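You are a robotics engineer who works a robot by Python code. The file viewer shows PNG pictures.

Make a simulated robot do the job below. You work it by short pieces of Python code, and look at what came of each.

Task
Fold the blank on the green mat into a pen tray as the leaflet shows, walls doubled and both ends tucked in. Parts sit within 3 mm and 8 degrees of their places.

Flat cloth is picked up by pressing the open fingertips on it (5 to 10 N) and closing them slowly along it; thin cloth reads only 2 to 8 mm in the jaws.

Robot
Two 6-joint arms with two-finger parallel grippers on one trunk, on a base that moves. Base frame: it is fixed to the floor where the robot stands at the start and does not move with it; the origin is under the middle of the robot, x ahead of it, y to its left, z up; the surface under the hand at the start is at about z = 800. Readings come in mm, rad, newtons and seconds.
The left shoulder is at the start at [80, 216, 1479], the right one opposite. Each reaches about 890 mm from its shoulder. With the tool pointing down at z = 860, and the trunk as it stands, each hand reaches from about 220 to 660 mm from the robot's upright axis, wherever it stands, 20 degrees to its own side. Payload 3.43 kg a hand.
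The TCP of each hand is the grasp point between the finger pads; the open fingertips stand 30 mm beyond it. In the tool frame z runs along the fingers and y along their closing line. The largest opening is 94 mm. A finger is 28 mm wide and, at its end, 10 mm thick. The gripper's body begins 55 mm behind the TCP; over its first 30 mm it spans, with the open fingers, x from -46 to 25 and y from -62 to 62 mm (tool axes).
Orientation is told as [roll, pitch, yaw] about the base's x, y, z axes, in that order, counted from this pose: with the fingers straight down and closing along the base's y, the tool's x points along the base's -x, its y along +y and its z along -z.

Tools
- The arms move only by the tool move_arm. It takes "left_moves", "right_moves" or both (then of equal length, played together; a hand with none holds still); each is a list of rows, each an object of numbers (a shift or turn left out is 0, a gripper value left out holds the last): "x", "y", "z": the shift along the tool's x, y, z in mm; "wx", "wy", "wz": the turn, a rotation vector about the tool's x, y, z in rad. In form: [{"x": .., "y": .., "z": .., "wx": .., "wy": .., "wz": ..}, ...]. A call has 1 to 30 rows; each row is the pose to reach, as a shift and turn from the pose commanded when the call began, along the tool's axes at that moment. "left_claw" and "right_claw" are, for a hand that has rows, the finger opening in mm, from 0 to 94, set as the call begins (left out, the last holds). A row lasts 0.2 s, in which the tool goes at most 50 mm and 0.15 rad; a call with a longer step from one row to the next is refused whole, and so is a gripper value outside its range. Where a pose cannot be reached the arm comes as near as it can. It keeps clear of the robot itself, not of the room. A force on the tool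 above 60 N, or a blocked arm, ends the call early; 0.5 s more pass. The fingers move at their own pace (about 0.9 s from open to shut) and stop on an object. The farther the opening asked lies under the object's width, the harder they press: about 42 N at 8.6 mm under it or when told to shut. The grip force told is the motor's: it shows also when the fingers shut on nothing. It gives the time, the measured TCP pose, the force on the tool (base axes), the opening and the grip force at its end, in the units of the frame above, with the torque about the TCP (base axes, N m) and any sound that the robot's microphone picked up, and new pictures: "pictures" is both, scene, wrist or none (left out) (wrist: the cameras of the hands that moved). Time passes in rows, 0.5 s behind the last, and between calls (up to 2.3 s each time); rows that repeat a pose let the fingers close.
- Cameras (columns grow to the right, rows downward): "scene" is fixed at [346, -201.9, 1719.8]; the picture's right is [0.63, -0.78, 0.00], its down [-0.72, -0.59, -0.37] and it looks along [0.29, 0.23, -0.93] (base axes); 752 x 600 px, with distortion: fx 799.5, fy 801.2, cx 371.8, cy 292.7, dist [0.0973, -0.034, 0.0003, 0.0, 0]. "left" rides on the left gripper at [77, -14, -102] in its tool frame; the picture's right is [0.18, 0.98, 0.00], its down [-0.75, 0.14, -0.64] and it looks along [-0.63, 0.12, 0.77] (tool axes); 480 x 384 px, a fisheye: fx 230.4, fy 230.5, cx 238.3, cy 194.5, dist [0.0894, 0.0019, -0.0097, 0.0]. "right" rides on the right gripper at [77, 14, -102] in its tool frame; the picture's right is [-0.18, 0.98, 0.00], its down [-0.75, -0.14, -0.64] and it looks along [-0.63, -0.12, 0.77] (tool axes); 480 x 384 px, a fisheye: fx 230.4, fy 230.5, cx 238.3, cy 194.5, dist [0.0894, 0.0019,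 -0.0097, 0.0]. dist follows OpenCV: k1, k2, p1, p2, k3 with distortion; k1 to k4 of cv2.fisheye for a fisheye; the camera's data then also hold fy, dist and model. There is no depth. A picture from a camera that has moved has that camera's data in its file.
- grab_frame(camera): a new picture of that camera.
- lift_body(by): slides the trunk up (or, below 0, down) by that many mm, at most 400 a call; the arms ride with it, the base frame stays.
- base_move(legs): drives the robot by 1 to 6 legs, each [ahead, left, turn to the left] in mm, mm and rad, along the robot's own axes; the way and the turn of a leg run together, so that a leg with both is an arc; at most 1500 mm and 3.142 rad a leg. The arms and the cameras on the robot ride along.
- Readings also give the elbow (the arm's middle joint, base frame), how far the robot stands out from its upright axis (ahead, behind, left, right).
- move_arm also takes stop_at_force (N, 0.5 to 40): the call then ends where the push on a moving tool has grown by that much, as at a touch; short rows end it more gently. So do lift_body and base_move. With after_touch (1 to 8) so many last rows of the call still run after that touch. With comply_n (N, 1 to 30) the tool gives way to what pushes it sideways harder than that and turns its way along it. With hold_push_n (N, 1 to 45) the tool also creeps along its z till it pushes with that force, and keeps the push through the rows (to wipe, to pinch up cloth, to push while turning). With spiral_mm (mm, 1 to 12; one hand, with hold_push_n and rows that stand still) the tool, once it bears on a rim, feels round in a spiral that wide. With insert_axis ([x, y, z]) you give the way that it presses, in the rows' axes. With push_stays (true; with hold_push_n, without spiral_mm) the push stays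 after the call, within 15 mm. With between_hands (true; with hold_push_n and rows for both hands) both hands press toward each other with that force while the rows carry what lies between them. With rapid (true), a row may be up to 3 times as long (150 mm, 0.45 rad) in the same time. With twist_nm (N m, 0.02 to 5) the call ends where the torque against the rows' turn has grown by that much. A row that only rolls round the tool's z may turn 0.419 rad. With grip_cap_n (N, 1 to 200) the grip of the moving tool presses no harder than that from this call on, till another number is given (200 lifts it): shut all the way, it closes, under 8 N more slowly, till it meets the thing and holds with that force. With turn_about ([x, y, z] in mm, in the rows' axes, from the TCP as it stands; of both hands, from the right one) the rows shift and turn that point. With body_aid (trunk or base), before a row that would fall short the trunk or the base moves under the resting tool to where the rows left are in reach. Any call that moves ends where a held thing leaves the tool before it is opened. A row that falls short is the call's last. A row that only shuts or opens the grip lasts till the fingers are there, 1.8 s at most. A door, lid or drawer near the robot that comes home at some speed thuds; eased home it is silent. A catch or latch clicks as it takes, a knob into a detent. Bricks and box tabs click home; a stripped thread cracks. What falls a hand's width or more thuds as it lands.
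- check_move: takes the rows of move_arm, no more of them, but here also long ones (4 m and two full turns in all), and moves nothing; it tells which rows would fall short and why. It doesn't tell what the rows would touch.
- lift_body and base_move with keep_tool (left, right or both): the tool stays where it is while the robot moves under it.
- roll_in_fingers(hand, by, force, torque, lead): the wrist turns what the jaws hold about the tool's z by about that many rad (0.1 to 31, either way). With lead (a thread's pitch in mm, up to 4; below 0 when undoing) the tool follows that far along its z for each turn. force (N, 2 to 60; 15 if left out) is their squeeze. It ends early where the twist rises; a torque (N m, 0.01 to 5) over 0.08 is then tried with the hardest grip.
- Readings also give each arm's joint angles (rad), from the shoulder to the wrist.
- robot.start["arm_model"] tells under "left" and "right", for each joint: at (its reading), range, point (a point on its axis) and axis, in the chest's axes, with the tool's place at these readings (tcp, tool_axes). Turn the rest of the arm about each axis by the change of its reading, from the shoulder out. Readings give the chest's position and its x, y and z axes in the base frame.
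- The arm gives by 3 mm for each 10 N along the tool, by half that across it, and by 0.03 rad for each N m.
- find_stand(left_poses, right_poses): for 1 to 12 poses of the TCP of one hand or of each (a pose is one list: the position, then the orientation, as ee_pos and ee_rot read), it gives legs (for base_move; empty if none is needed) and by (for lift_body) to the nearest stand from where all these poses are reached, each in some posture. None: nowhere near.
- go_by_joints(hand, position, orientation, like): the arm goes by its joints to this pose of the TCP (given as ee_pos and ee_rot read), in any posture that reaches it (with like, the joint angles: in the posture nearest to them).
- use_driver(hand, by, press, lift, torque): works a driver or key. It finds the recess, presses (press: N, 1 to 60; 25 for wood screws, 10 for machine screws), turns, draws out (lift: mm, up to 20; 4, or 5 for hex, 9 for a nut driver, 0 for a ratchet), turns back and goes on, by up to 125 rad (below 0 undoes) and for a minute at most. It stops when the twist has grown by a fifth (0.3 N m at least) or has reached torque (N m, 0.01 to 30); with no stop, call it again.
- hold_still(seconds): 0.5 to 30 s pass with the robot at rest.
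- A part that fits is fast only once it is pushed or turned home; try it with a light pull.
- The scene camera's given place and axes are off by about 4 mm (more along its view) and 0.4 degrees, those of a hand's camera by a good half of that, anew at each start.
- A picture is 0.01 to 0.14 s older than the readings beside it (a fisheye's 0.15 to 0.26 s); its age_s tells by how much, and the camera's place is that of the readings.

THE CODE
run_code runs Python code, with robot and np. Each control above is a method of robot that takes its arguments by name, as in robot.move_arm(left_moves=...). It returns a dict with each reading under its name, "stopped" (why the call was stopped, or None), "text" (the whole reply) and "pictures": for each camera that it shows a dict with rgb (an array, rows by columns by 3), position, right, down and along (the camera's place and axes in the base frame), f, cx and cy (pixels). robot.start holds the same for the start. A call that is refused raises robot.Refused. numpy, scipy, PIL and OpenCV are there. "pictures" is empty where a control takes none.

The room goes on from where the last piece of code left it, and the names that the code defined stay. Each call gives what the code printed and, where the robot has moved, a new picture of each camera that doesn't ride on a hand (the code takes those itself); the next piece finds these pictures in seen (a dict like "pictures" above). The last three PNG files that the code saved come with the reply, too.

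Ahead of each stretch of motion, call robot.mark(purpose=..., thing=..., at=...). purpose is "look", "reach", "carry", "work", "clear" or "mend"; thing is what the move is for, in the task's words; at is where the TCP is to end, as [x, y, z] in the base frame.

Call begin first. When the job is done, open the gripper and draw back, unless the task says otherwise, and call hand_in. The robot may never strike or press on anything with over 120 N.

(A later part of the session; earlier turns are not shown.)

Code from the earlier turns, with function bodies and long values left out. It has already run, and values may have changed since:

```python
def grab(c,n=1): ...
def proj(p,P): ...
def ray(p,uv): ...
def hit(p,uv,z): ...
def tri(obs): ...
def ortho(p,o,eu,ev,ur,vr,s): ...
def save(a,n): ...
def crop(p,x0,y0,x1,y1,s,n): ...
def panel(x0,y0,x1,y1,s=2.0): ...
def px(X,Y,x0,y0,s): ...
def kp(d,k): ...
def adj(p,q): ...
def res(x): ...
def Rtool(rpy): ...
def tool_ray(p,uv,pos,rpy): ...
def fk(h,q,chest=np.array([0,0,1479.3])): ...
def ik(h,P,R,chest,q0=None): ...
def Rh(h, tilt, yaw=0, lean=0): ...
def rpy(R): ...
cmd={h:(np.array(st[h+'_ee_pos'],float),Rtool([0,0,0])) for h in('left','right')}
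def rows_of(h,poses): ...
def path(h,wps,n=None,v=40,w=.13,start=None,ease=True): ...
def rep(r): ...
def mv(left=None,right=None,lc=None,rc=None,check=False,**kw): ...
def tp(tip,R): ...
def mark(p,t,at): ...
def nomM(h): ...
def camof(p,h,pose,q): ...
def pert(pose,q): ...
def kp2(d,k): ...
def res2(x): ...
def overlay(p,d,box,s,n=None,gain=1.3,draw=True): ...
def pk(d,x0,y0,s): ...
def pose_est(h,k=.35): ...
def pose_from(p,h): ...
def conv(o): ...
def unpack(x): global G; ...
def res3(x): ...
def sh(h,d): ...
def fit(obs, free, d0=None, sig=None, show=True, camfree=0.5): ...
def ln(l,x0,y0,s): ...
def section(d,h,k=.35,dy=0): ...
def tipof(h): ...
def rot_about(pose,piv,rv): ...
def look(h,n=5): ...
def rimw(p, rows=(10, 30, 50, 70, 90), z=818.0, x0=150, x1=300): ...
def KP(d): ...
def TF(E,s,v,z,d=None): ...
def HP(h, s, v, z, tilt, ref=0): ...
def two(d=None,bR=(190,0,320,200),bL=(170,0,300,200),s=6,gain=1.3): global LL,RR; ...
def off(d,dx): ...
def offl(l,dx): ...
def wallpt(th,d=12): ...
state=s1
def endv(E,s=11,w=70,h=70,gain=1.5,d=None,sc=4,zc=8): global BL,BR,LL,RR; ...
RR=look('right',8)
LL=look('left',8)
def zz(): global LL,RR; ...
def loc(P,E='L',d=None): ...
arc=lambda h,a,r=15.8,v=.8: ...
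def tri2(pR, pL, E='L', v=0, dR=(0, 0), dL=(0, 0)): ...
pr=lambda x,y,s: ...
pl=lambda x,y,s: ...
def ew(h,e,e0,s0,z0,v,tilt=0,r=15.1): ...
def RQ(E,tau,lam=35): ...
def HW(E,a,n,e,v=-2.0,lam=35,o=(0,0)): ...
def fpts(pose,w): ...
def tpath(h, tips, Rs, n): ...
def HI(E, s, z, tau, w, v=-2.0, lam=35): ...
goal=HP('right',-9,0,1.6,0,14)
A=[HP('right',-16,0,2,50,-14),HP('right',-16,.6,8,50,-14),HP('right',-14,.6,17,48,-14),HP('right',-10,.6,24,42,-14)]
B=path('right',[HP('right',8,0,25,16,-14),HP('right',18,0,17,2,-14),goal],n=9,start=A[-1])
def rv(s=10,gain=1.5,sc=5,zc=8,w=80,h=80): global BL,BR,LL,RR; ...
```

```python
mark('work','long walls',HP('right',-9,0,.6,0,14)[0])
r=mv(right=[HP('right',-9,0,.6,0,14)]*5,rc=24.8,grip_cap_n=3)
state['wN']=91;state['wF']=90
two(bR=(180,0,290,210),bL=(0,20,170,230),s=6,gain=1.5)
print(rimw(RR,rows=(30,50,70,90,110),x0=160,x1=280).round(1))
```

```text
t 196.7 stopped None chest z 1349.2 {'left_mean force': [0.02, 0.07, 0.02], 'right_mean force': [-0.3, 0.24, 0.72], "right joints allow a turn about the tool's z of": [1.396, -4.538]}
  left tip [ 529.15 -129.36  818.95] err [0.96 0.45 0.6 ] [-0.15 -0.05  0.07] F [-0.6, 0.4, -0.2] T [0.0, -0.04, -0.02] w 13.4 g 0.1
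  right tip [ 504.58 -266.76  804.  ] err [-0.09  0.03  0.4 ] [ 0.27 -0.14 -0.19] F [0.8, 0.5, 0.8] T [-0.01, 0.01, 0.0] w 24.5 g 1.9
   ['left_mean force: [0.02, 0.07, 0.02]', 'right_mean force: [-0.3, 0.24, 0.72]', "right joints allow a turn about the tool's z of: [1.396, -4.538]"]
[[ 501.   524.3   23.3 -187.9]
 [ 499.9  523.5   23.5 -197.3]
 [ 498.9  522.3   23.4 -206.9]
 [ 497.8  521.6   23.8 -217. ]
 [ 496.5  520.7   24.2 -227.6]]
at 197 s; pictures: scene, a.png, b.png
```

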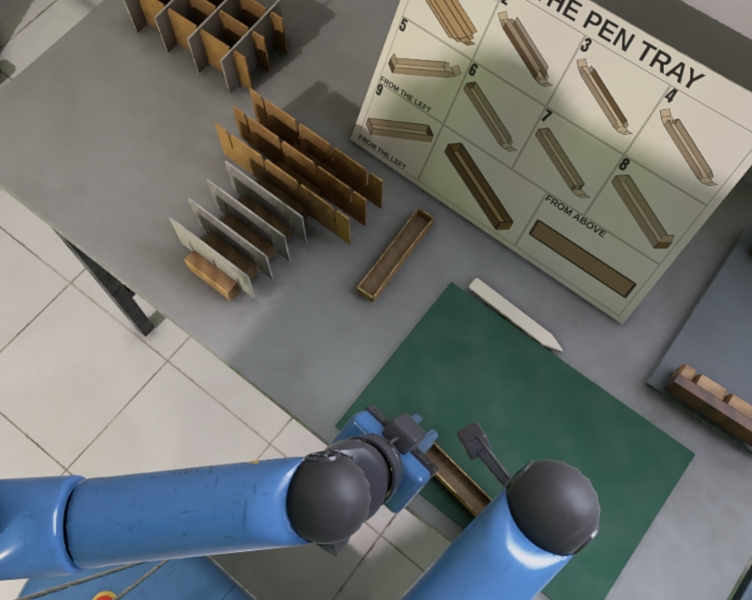

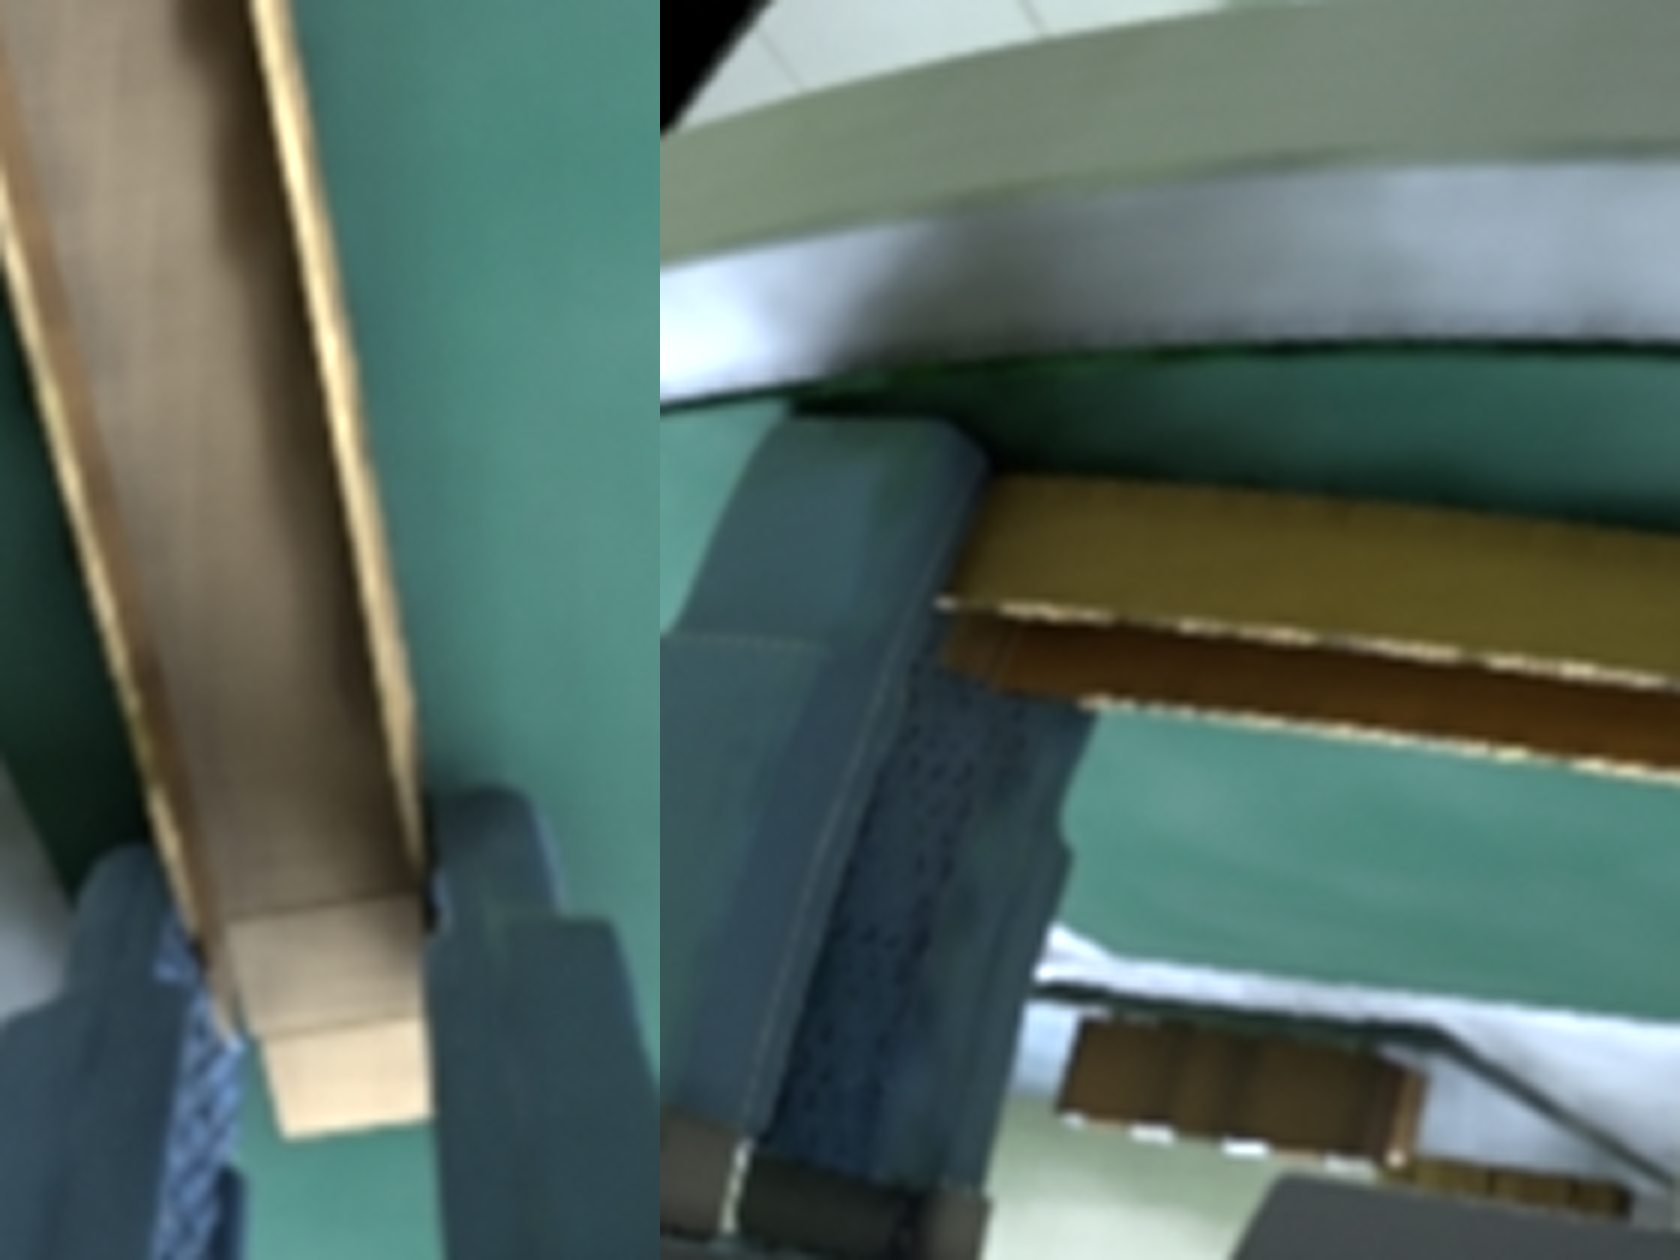

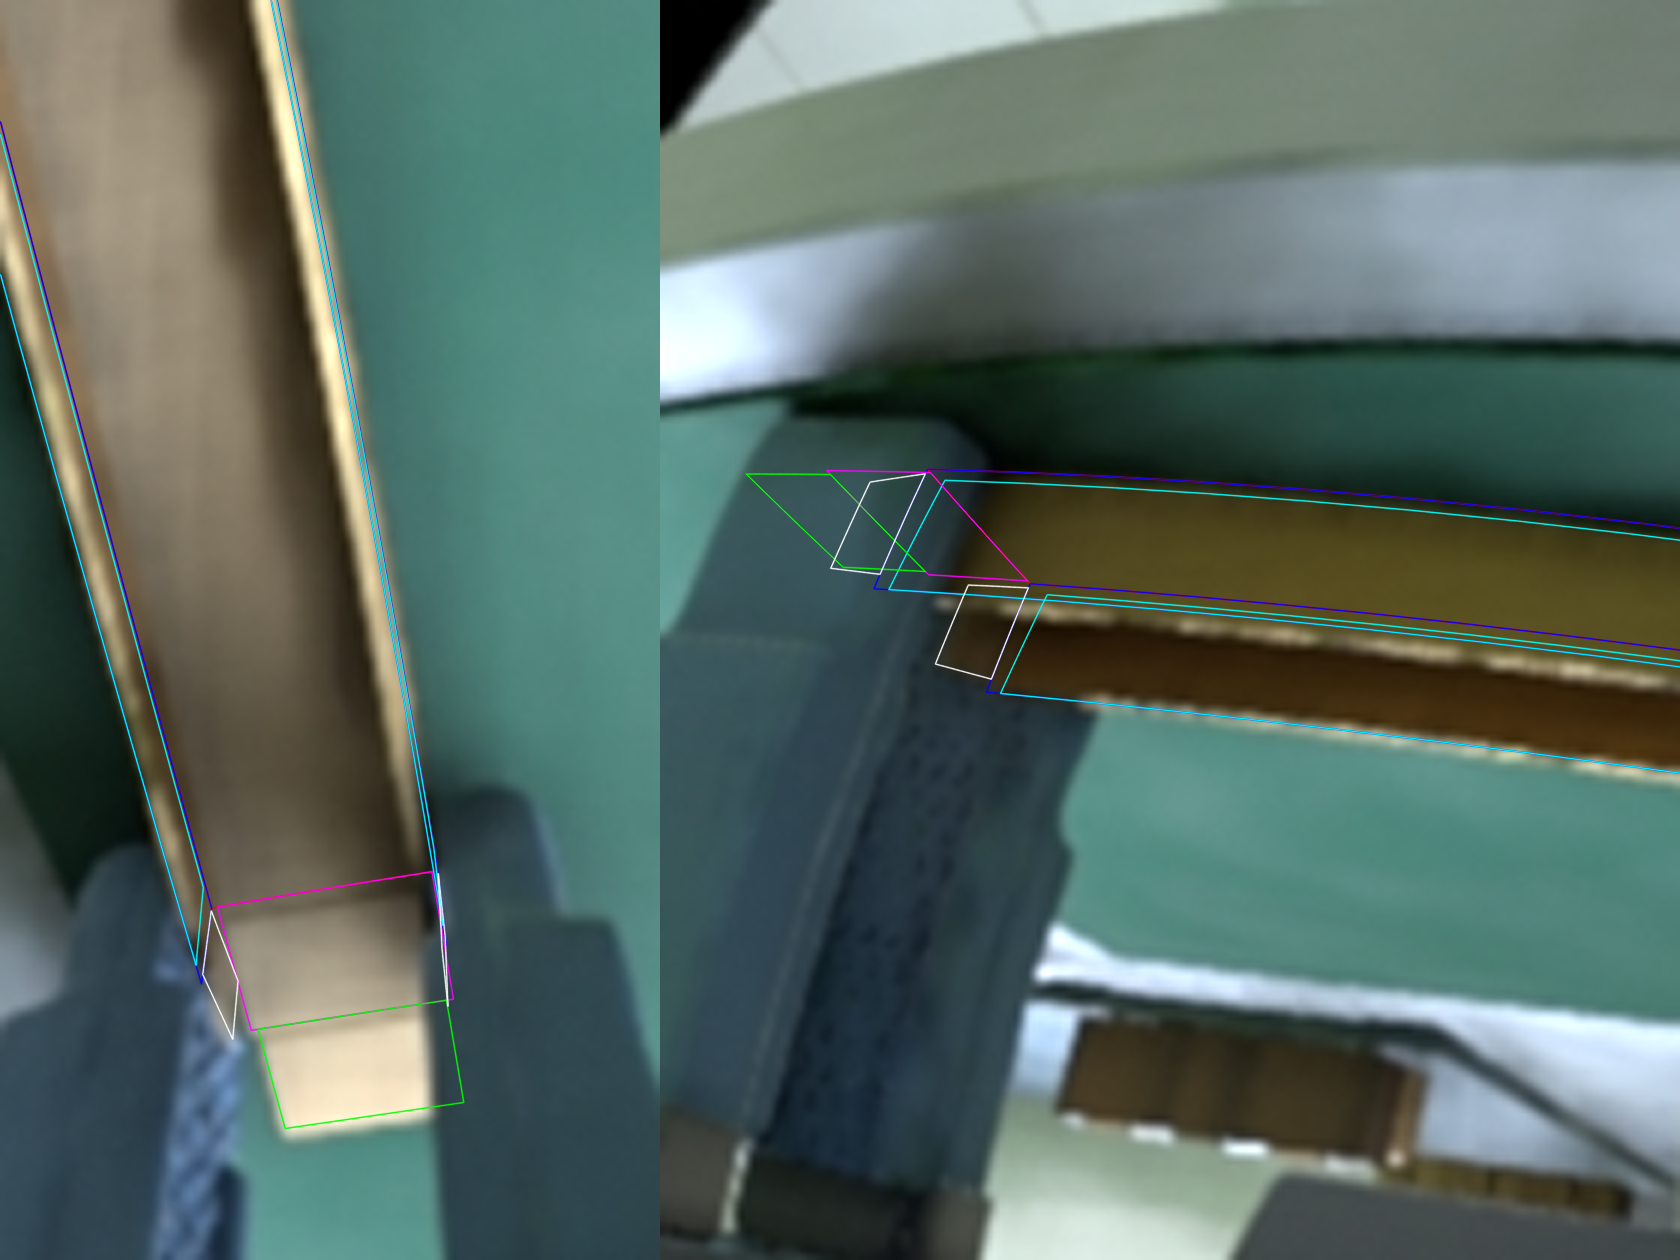

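```python
state['wN']=92;state['wF']=93
mark('reach','right ears',HP('right',4.6,0,5,0,14)[0])
Rr=[cmd['right']]*3+path('right',[HP('right',4.6,0,5,0,14)],n=4)
r=mv([HI('L',-.8,7.3,0,0,-1.7)],Rr+[Rr[-1]]*2,lc=0,rc=32,grip_cap_n=20)
rv()
```

```text
t 200.0 stopped None chest z 1349.2 {'left_mean force': [0.3, -0.12, 1.42], 'right_mean force': [-0.12, -0.16, 0.04], "left joints allow a turn about the tool's z of": [3.665, -2.094], "right joints allow a turn about the tool's z of": [1.396, -4.538]}
  left tip [ 528.74 -131.3   818.45] err [ 0.64 -0.66  0.1 ] [-0.29 -0.04  0.14] F [-0.8, 0.0, 1.2] T [-0.05, 0.0, -0.04] w 0.5 g 42.0
  right tip [ 502.22 -280.75  807.2 ] err [-1.03 -0.43 -0.8 ] [ 0.29 -0.03 -0.19] F [-0.7, 0.7, 0.2] T [0.01, 0.05, 0.01] w 31.5 g 0.2
   ['left_mean force: [0.3, -0.12, 1.42]', 'right_mean force: [-0.12, -0.16, 0.04]', "left joints allow a turn about the tool's z of: [3.665, -2.094]", "right joints allow a turn about the tool's z of: [1.396, -4.538]"]
(191, 98, 271, 178) (4, 77, 84, 157)
at 200 s; pictures: scene, a.png, b.png
```

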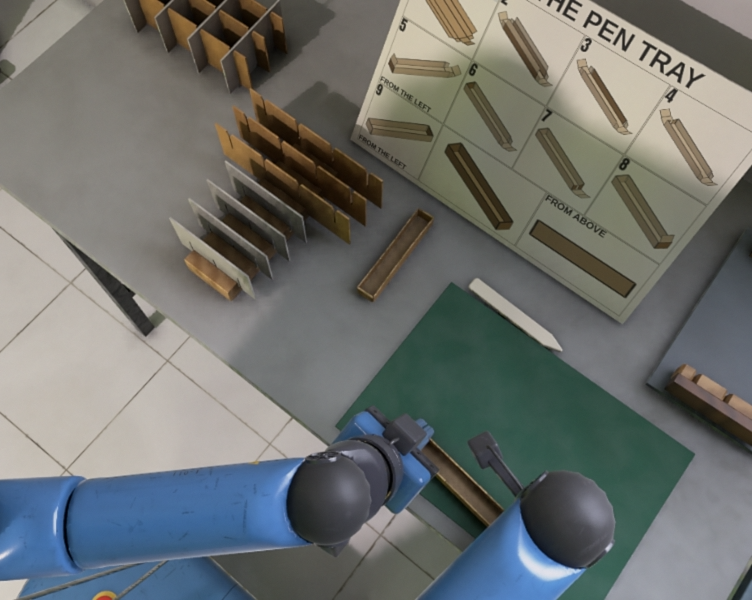

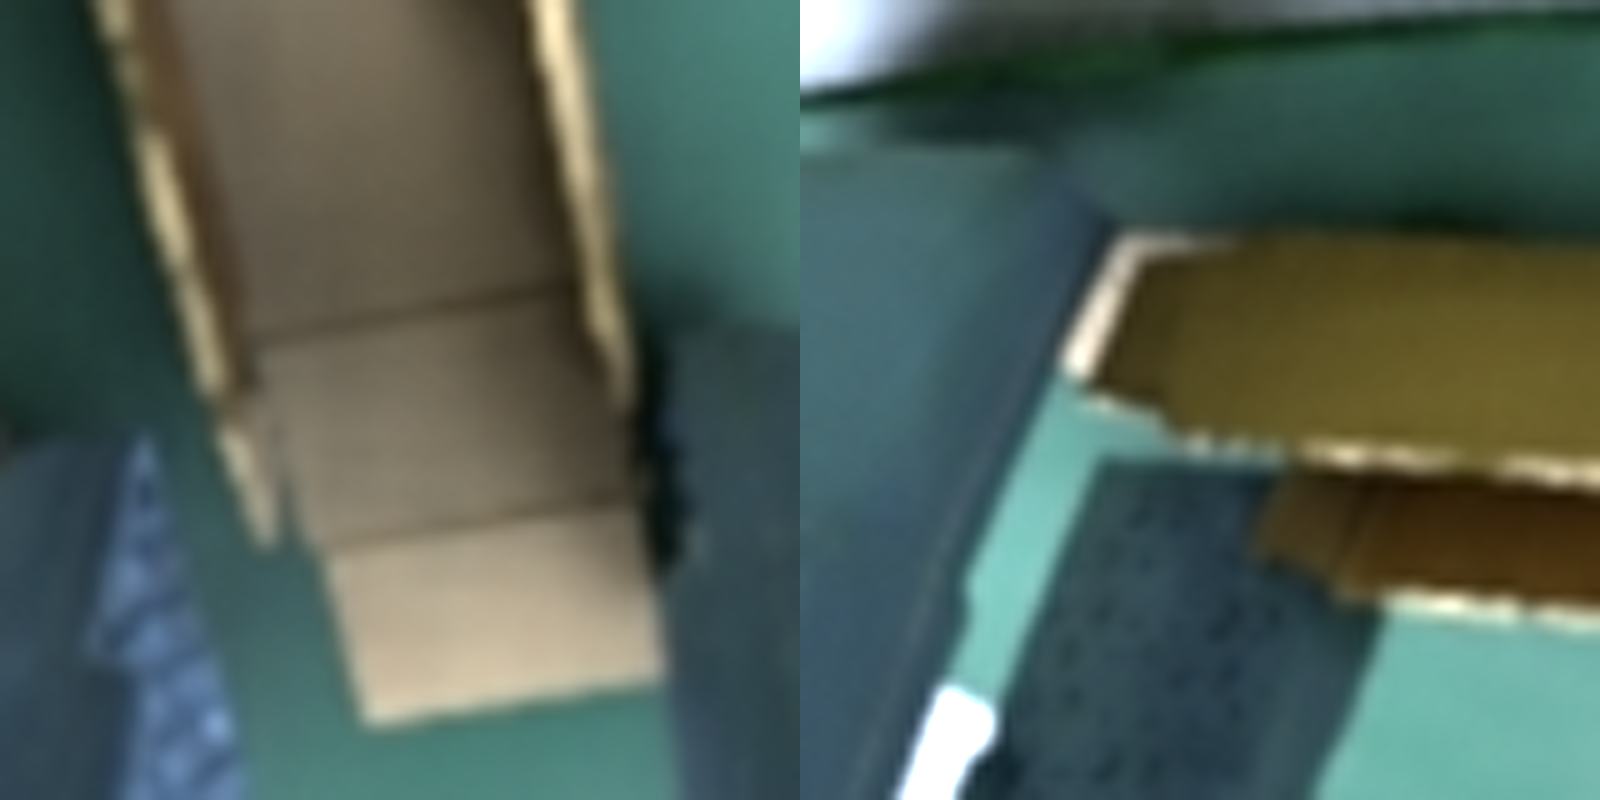

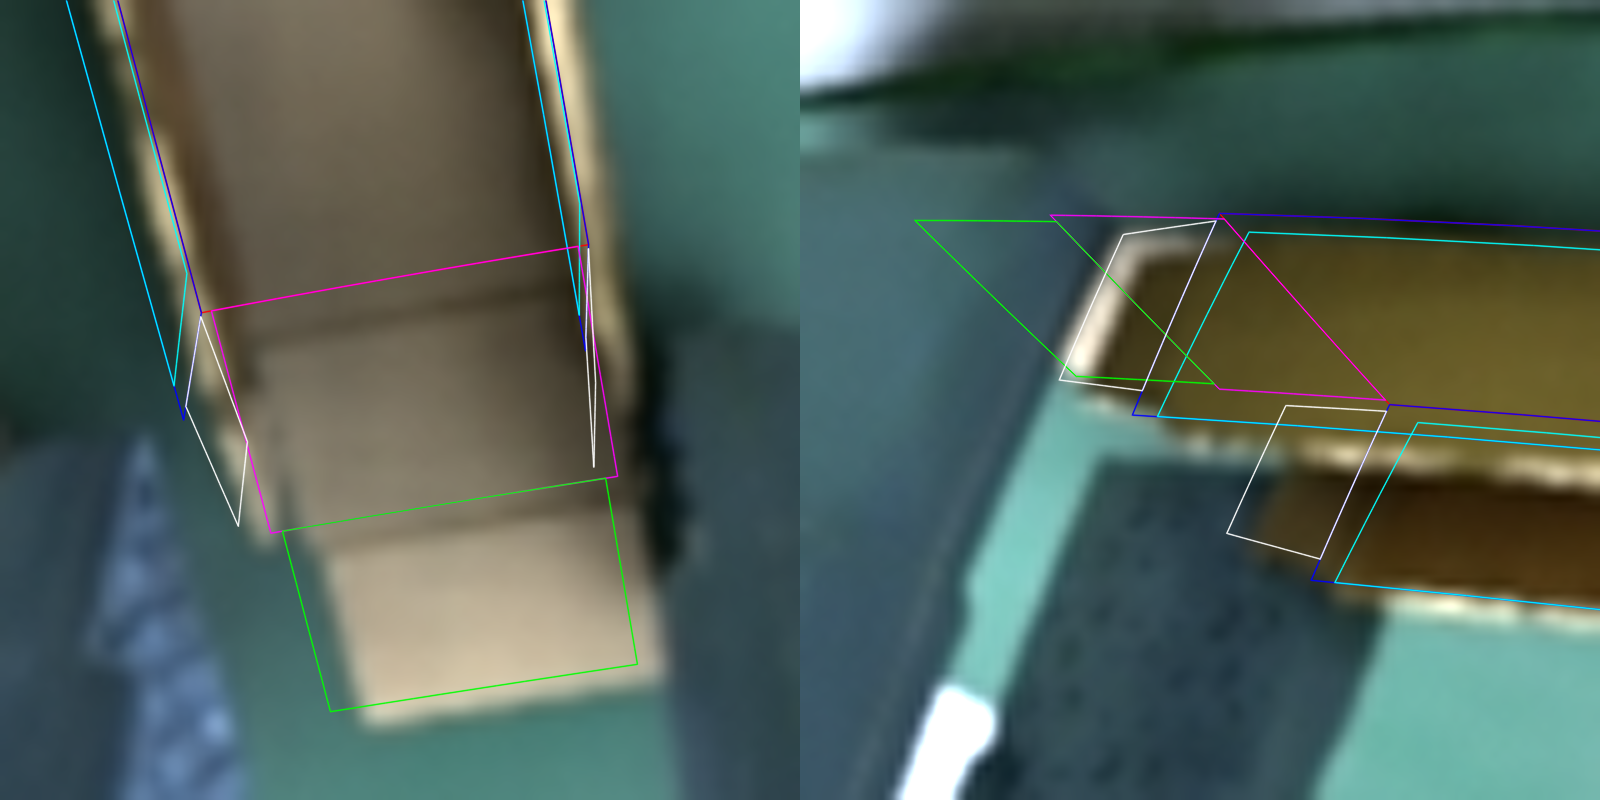

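```python
stateL=dict(state)
oR=(RR,pk({'tRN':(366,729),'eRN':(315,555),'aoRN':(268,548),'wRN':(218,432)},191,98,10),
    ln([('eRN','eRF',(380,538),(580,508)),('tRN','tRF',(450,715),(620,688)),('mLN','mRN',(115,20),(160,180),(205,360)),('mLF','mRF',(545,20),(575,190),(600,320))],191,98,10))
d=fit([oR],['x','y','yaw','wN','wF','aRN'],camfree=.01)
state.update(d)
print(loc(cmd['right'][0]+cmd['right'][1]@[14,0,30],'R'))
save(overlay(RR,state,(171,20,281,178),7,None,1.5),'a.png')
```

```text
x=514.3(0.8) y=-197.4(0.2) yaw=-96.0(0.5) wN=89.0(1.5) wF=96.8(1.5) aRN=3.7(2.1) rms 0.55 [-0.  0. -0.]
[ 2.8 -2.5  5. ]
at 200 s; pictures: a.png
```

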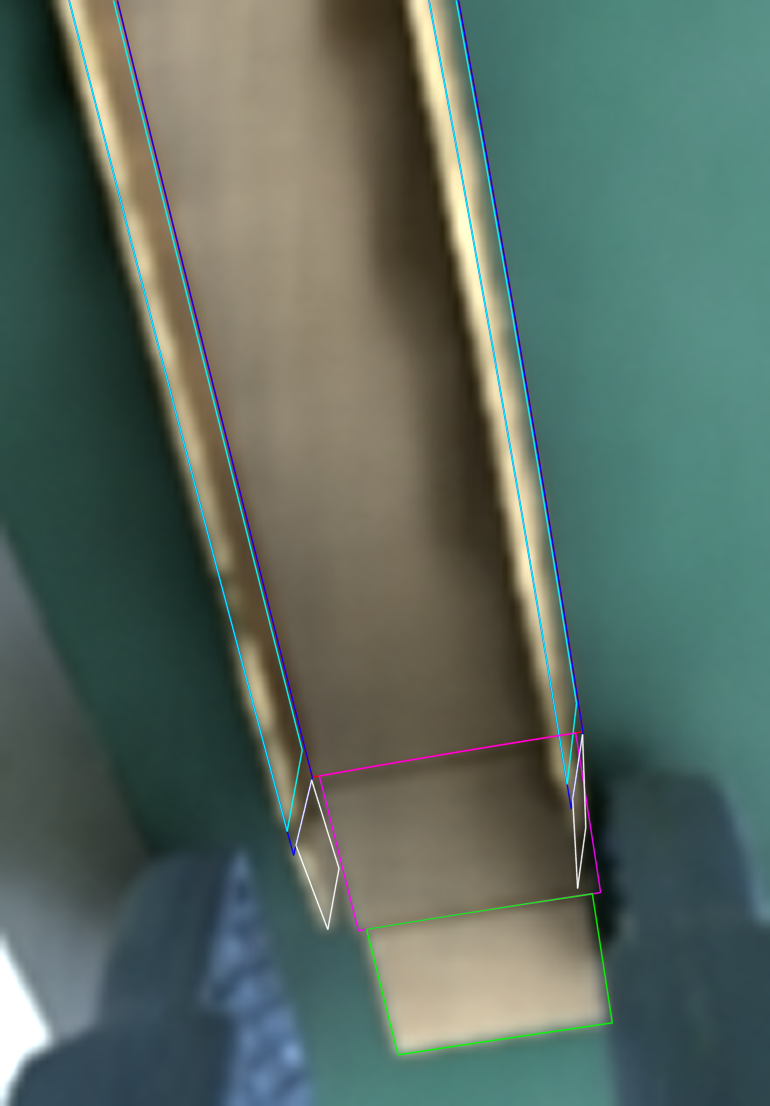

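```python
state['yaw']=-95.7;state['x']-=.35
mark('work','right ears',HP('right',0,.1,5.5,0,14)[0])
r=mv(right=[HP('right',2.8,.1,5.5,0,14)]*9+[HP('right',2.0,.1,5.5,0,14)]*3,rc=0,grip_cap_n=7)
state['aRN']=state['aRF']=80
rv(s=15,w=52,h=52,sc=2)
```

```text
t 202.4 stopped None chest z 1349.2 {'left_mean force': [0.31, 0.16, 0.99], 'right_mean force': [0.08, 0.11, 0.25], "right joints allow a turn about the tool's z of": [1.396, -4.538]}
  left tip [ 528.65 -131.04  818.45] err [ 0.54 -0.46  0.1 ] [-0.19 -0.05  0.21] F [0.3, -0.4, 1.5] T [0.04, -0.02, 0.0] w 0.5 g 42.2
  right tip [ 505.52 -278.35  808.2 ] err [-0.33  1.44 -0.3 ] [ 0.29 -0.03 -0.21] F [-0.3, 0.7, -0.4] T [0.0, 0.03, 0.0] w 0.3 g 32.3
   ['left_mean force: [0.31, 0.16, 0.99]', 'right_mean force: [0.08, 0.11, 0.25]', "right joints allow a turn about the tool's z of: [1.396, -4.538]"]
(204, 112, 256, 164) (21, 93, 73, 145)
at 202 s; pictures: scene, a.png, b.png
```

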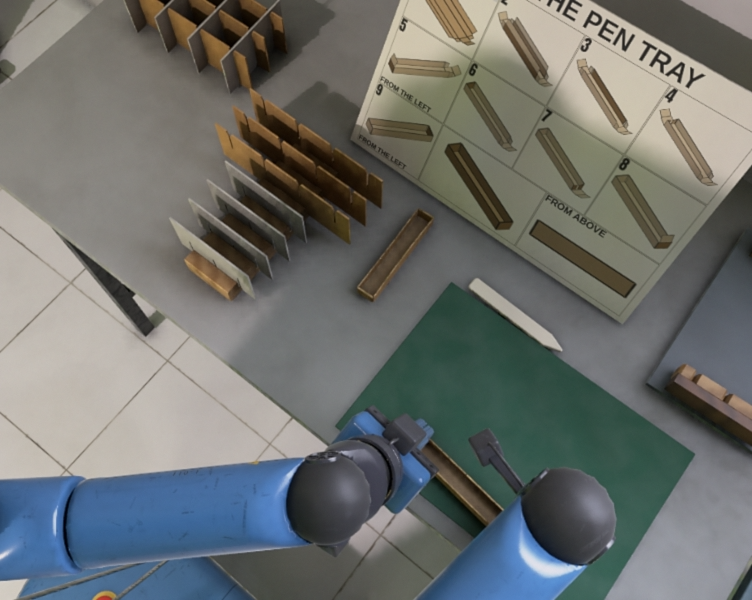

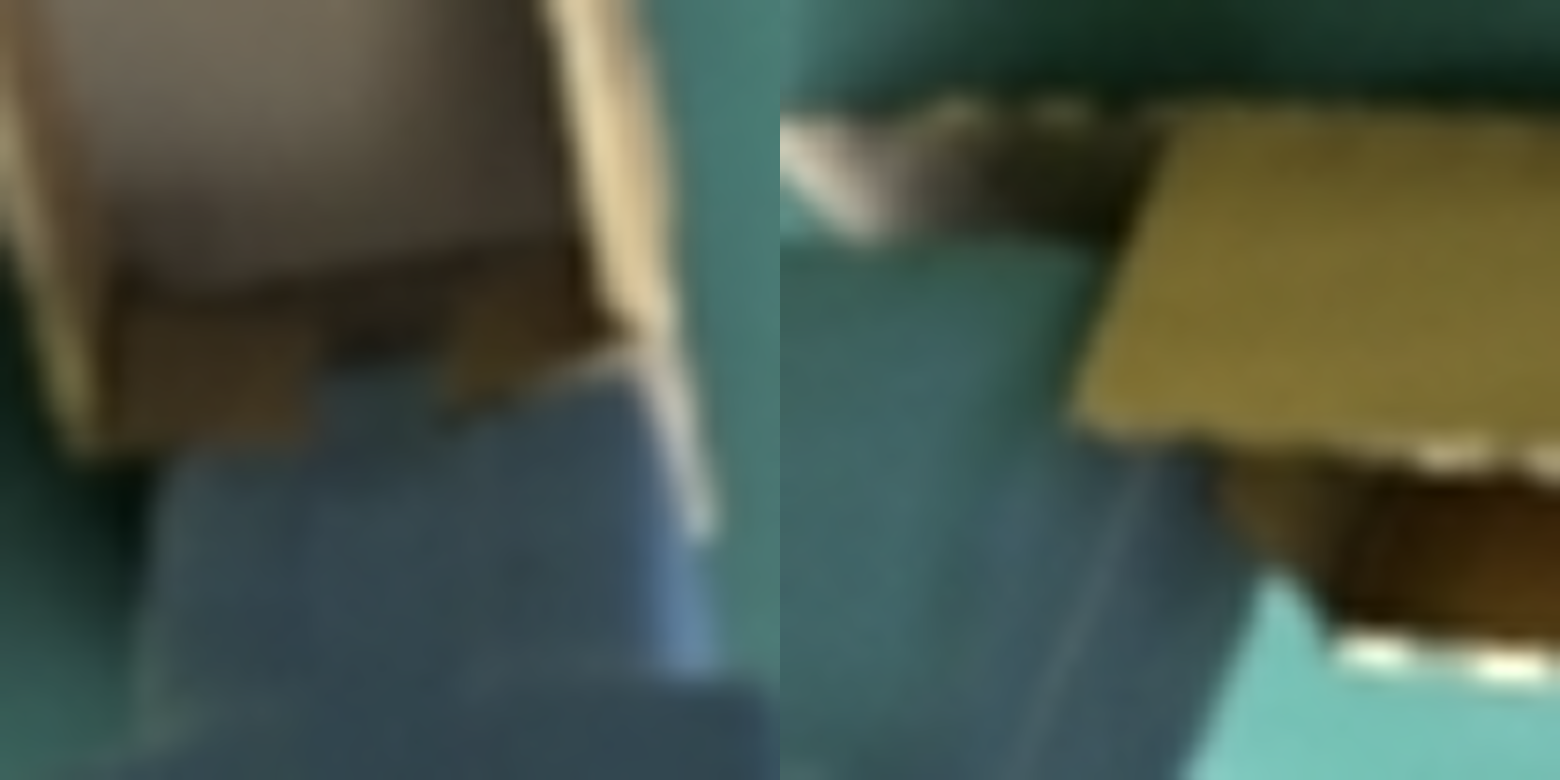

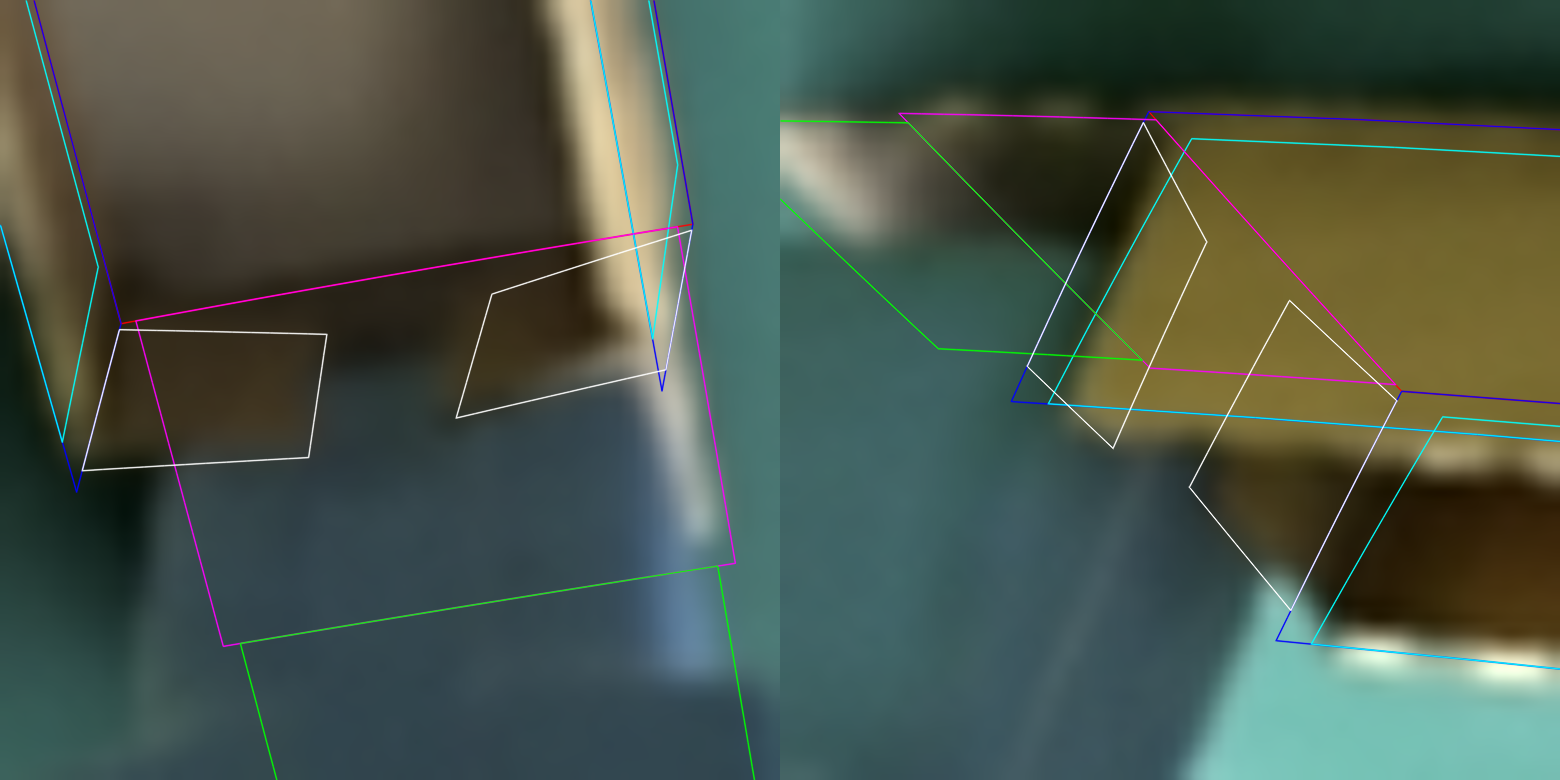

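```python
Rr=[HP('right',s,-.7,5.5,0,14) for s in[1,-.2,-1.3,-1.3,-1.3]]
r=mv(right=Rr)
state['aRN']=state['aRF']=102
rv(s=15,w=52,h=52,sc=0,gain=2)
```

```text
t 203.5 stopped None chest z 1349.2 {'left_mean force': [-0.09, 0.32, 1.53], 'right_mean force': [0.44, -0.15, 0.59], "right joints allow a turn about the tool's z of": [1.396, -4.538]}
  left tip [ 528.49 -130.99  818.41] err [ 0.44 -0.36  0.1 ] [-0.14  0.06 -0.04] F [-1.2, 0.7, 2.1] T [0.0, 0.03, -0.07] w 0.5 g 41.6
  right tip [ 504.58 -276.66  807.4 ] err [-0.86 -0.22 -1.1 ] [ 0.27 -0.14 -0.21] F [1.1, -0.8, 0.1] T [-0.02, -0.03, 0.0] w 0.3 g 33.0
   ['left_mean force: [-0.09, 0.32, 1.53]', 'right_mean force: [0.44, -0.15, 0.59]', "right joints allow a turn about the tool's z of: [1.396, -4.538]"]
(206, 113, 258, 165) (23, 93, 75, 145)
at 204 s; pictures: scene, a.png, b.png
```

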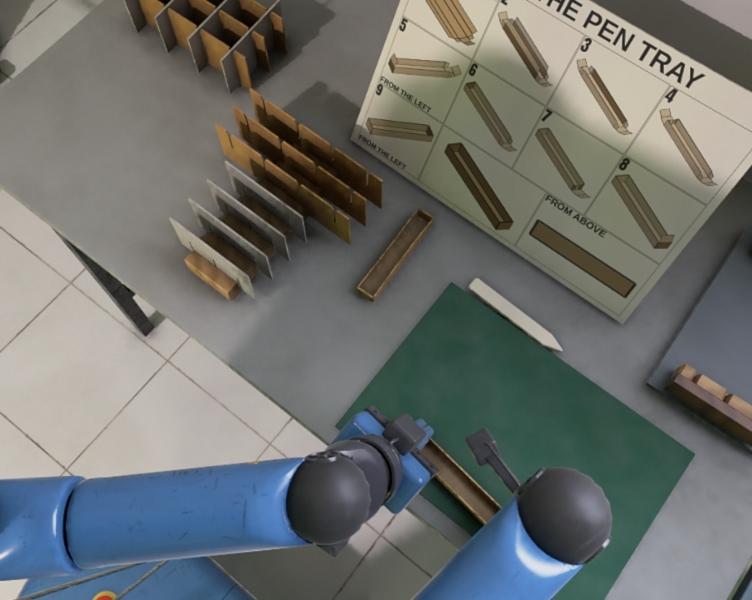

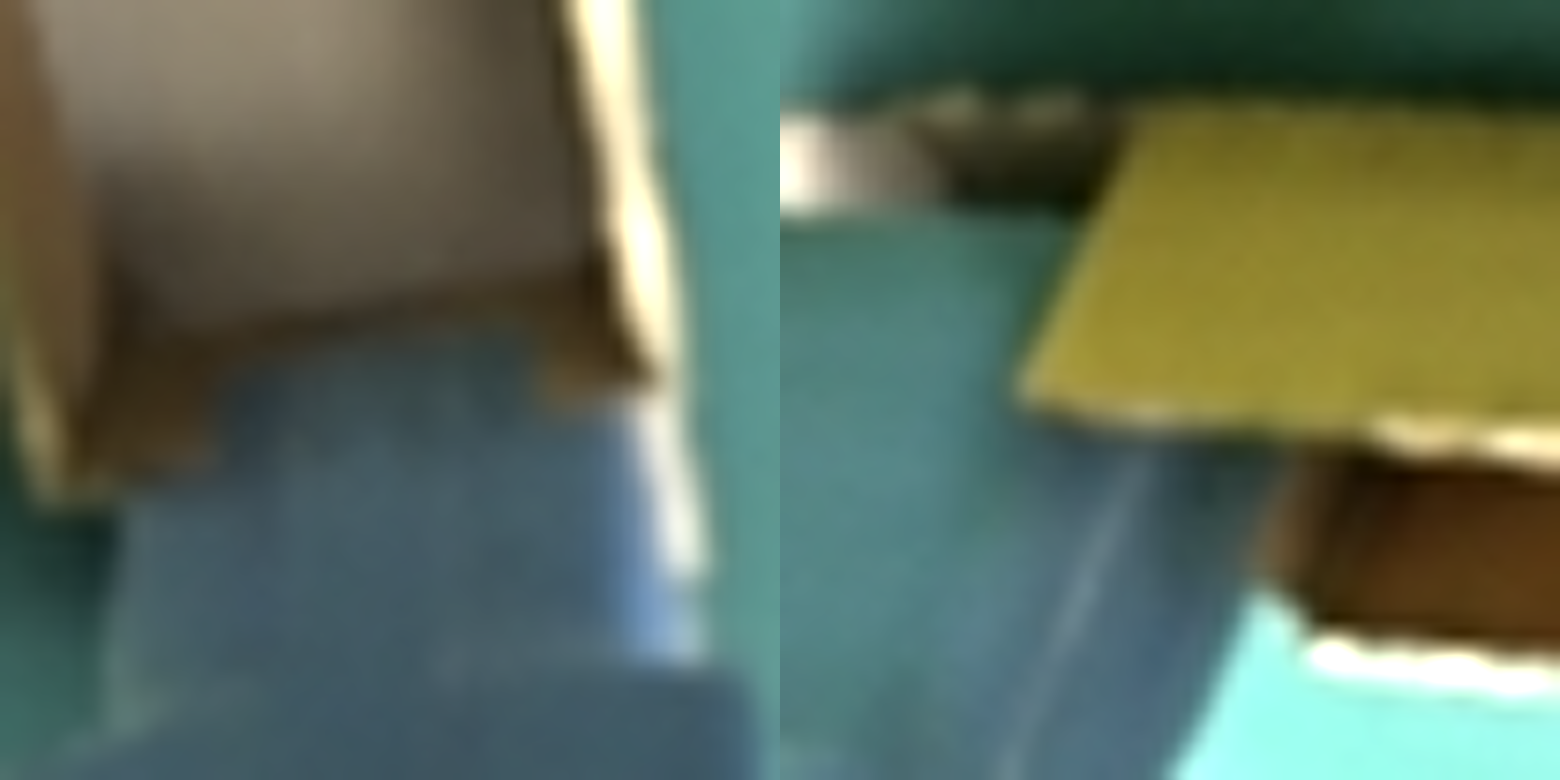

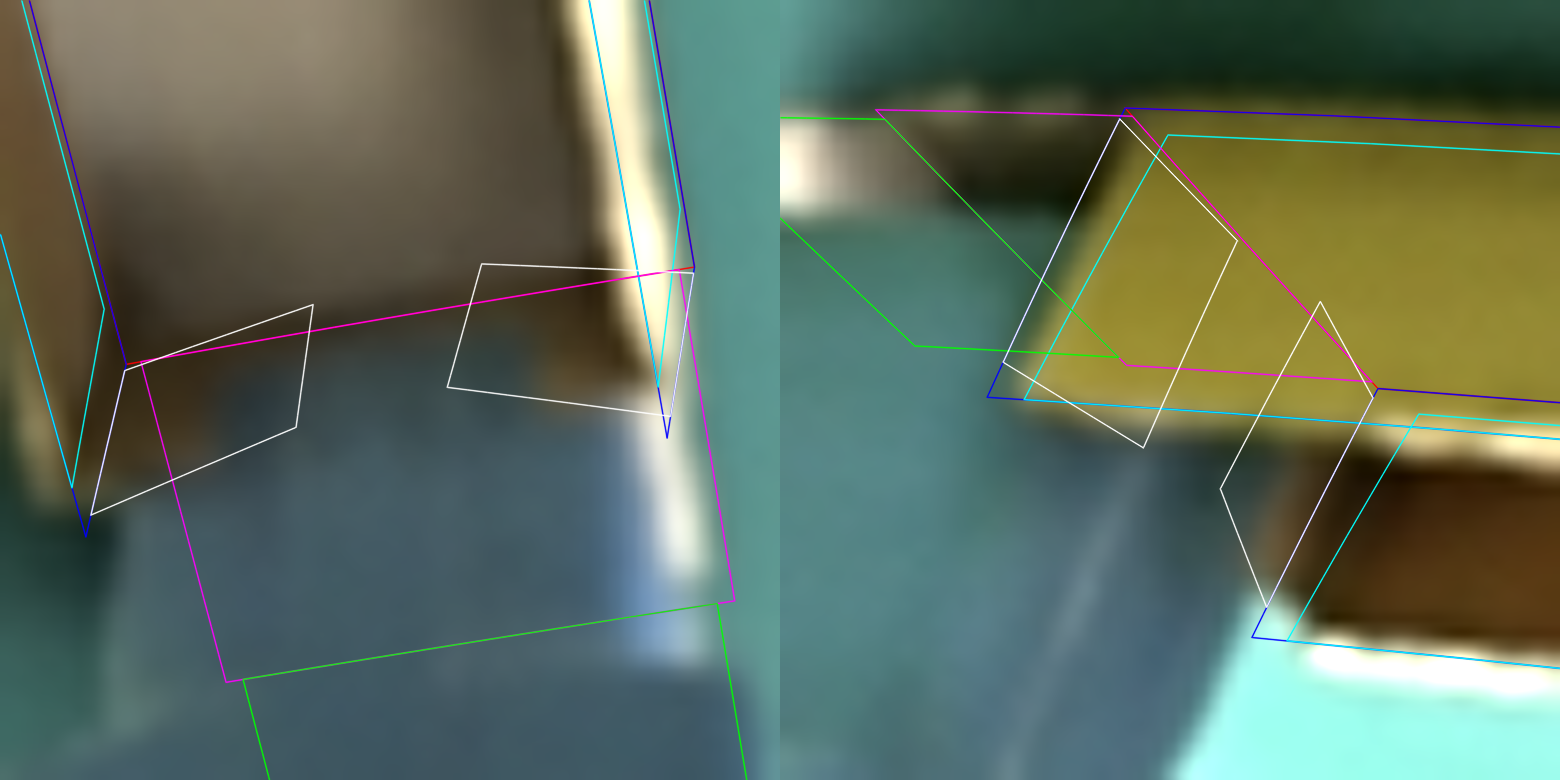

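```python
Rr=[HP('right',s,-.7,z,0,14) for s,z in[(-1.4,8),(-1.4,13),(-1,17),(5,18),(11,17),(11,17),(11,17)]]
r=mv(right=Rr)
state['aRN']=state['aRF']=82
rv(s=13,w=60,h=60,sc=4,gain=1.6)
```

```text
t 205.0 stopped None chest z 1349.2 {'left_mean force': [-0.09, 0.04, 1.18], 'right_mean force': [0.05, 0.1, -0.02], "right joints allow a turn about the tool's z of": [1.396, -4.363]}
  left tip [ 528.64 -131.17  818.45] err [ 0.54 -0.56  0.1 ] [-0.19 -0.05  0.09] F [-0.3, 0.6, 1.7] T [0.01, -0.01, -0.03] w 0.5 g 42.2
  right tip [ 502.82 -289.45  819.3 ] err [-1.34 -0.79 -0.7 ] [ 0.29 -0.03 -0.21] F [0.0, -0.2, 0.6] T [-0.03, 0.0, 0.01] w 0.3 g 32.8
   ['left_mean force: [-0.09, 0.04, 1.18]', 'right_mean force: [0.05, 0.1, -0.02]', "right joints allow a turn about the tool's z of: [1.396, -4.363]"]
(200, 89, 260, 149) (15, 89, 75, 149)
at 205 s; pictures: scene, a.png, b.png
```

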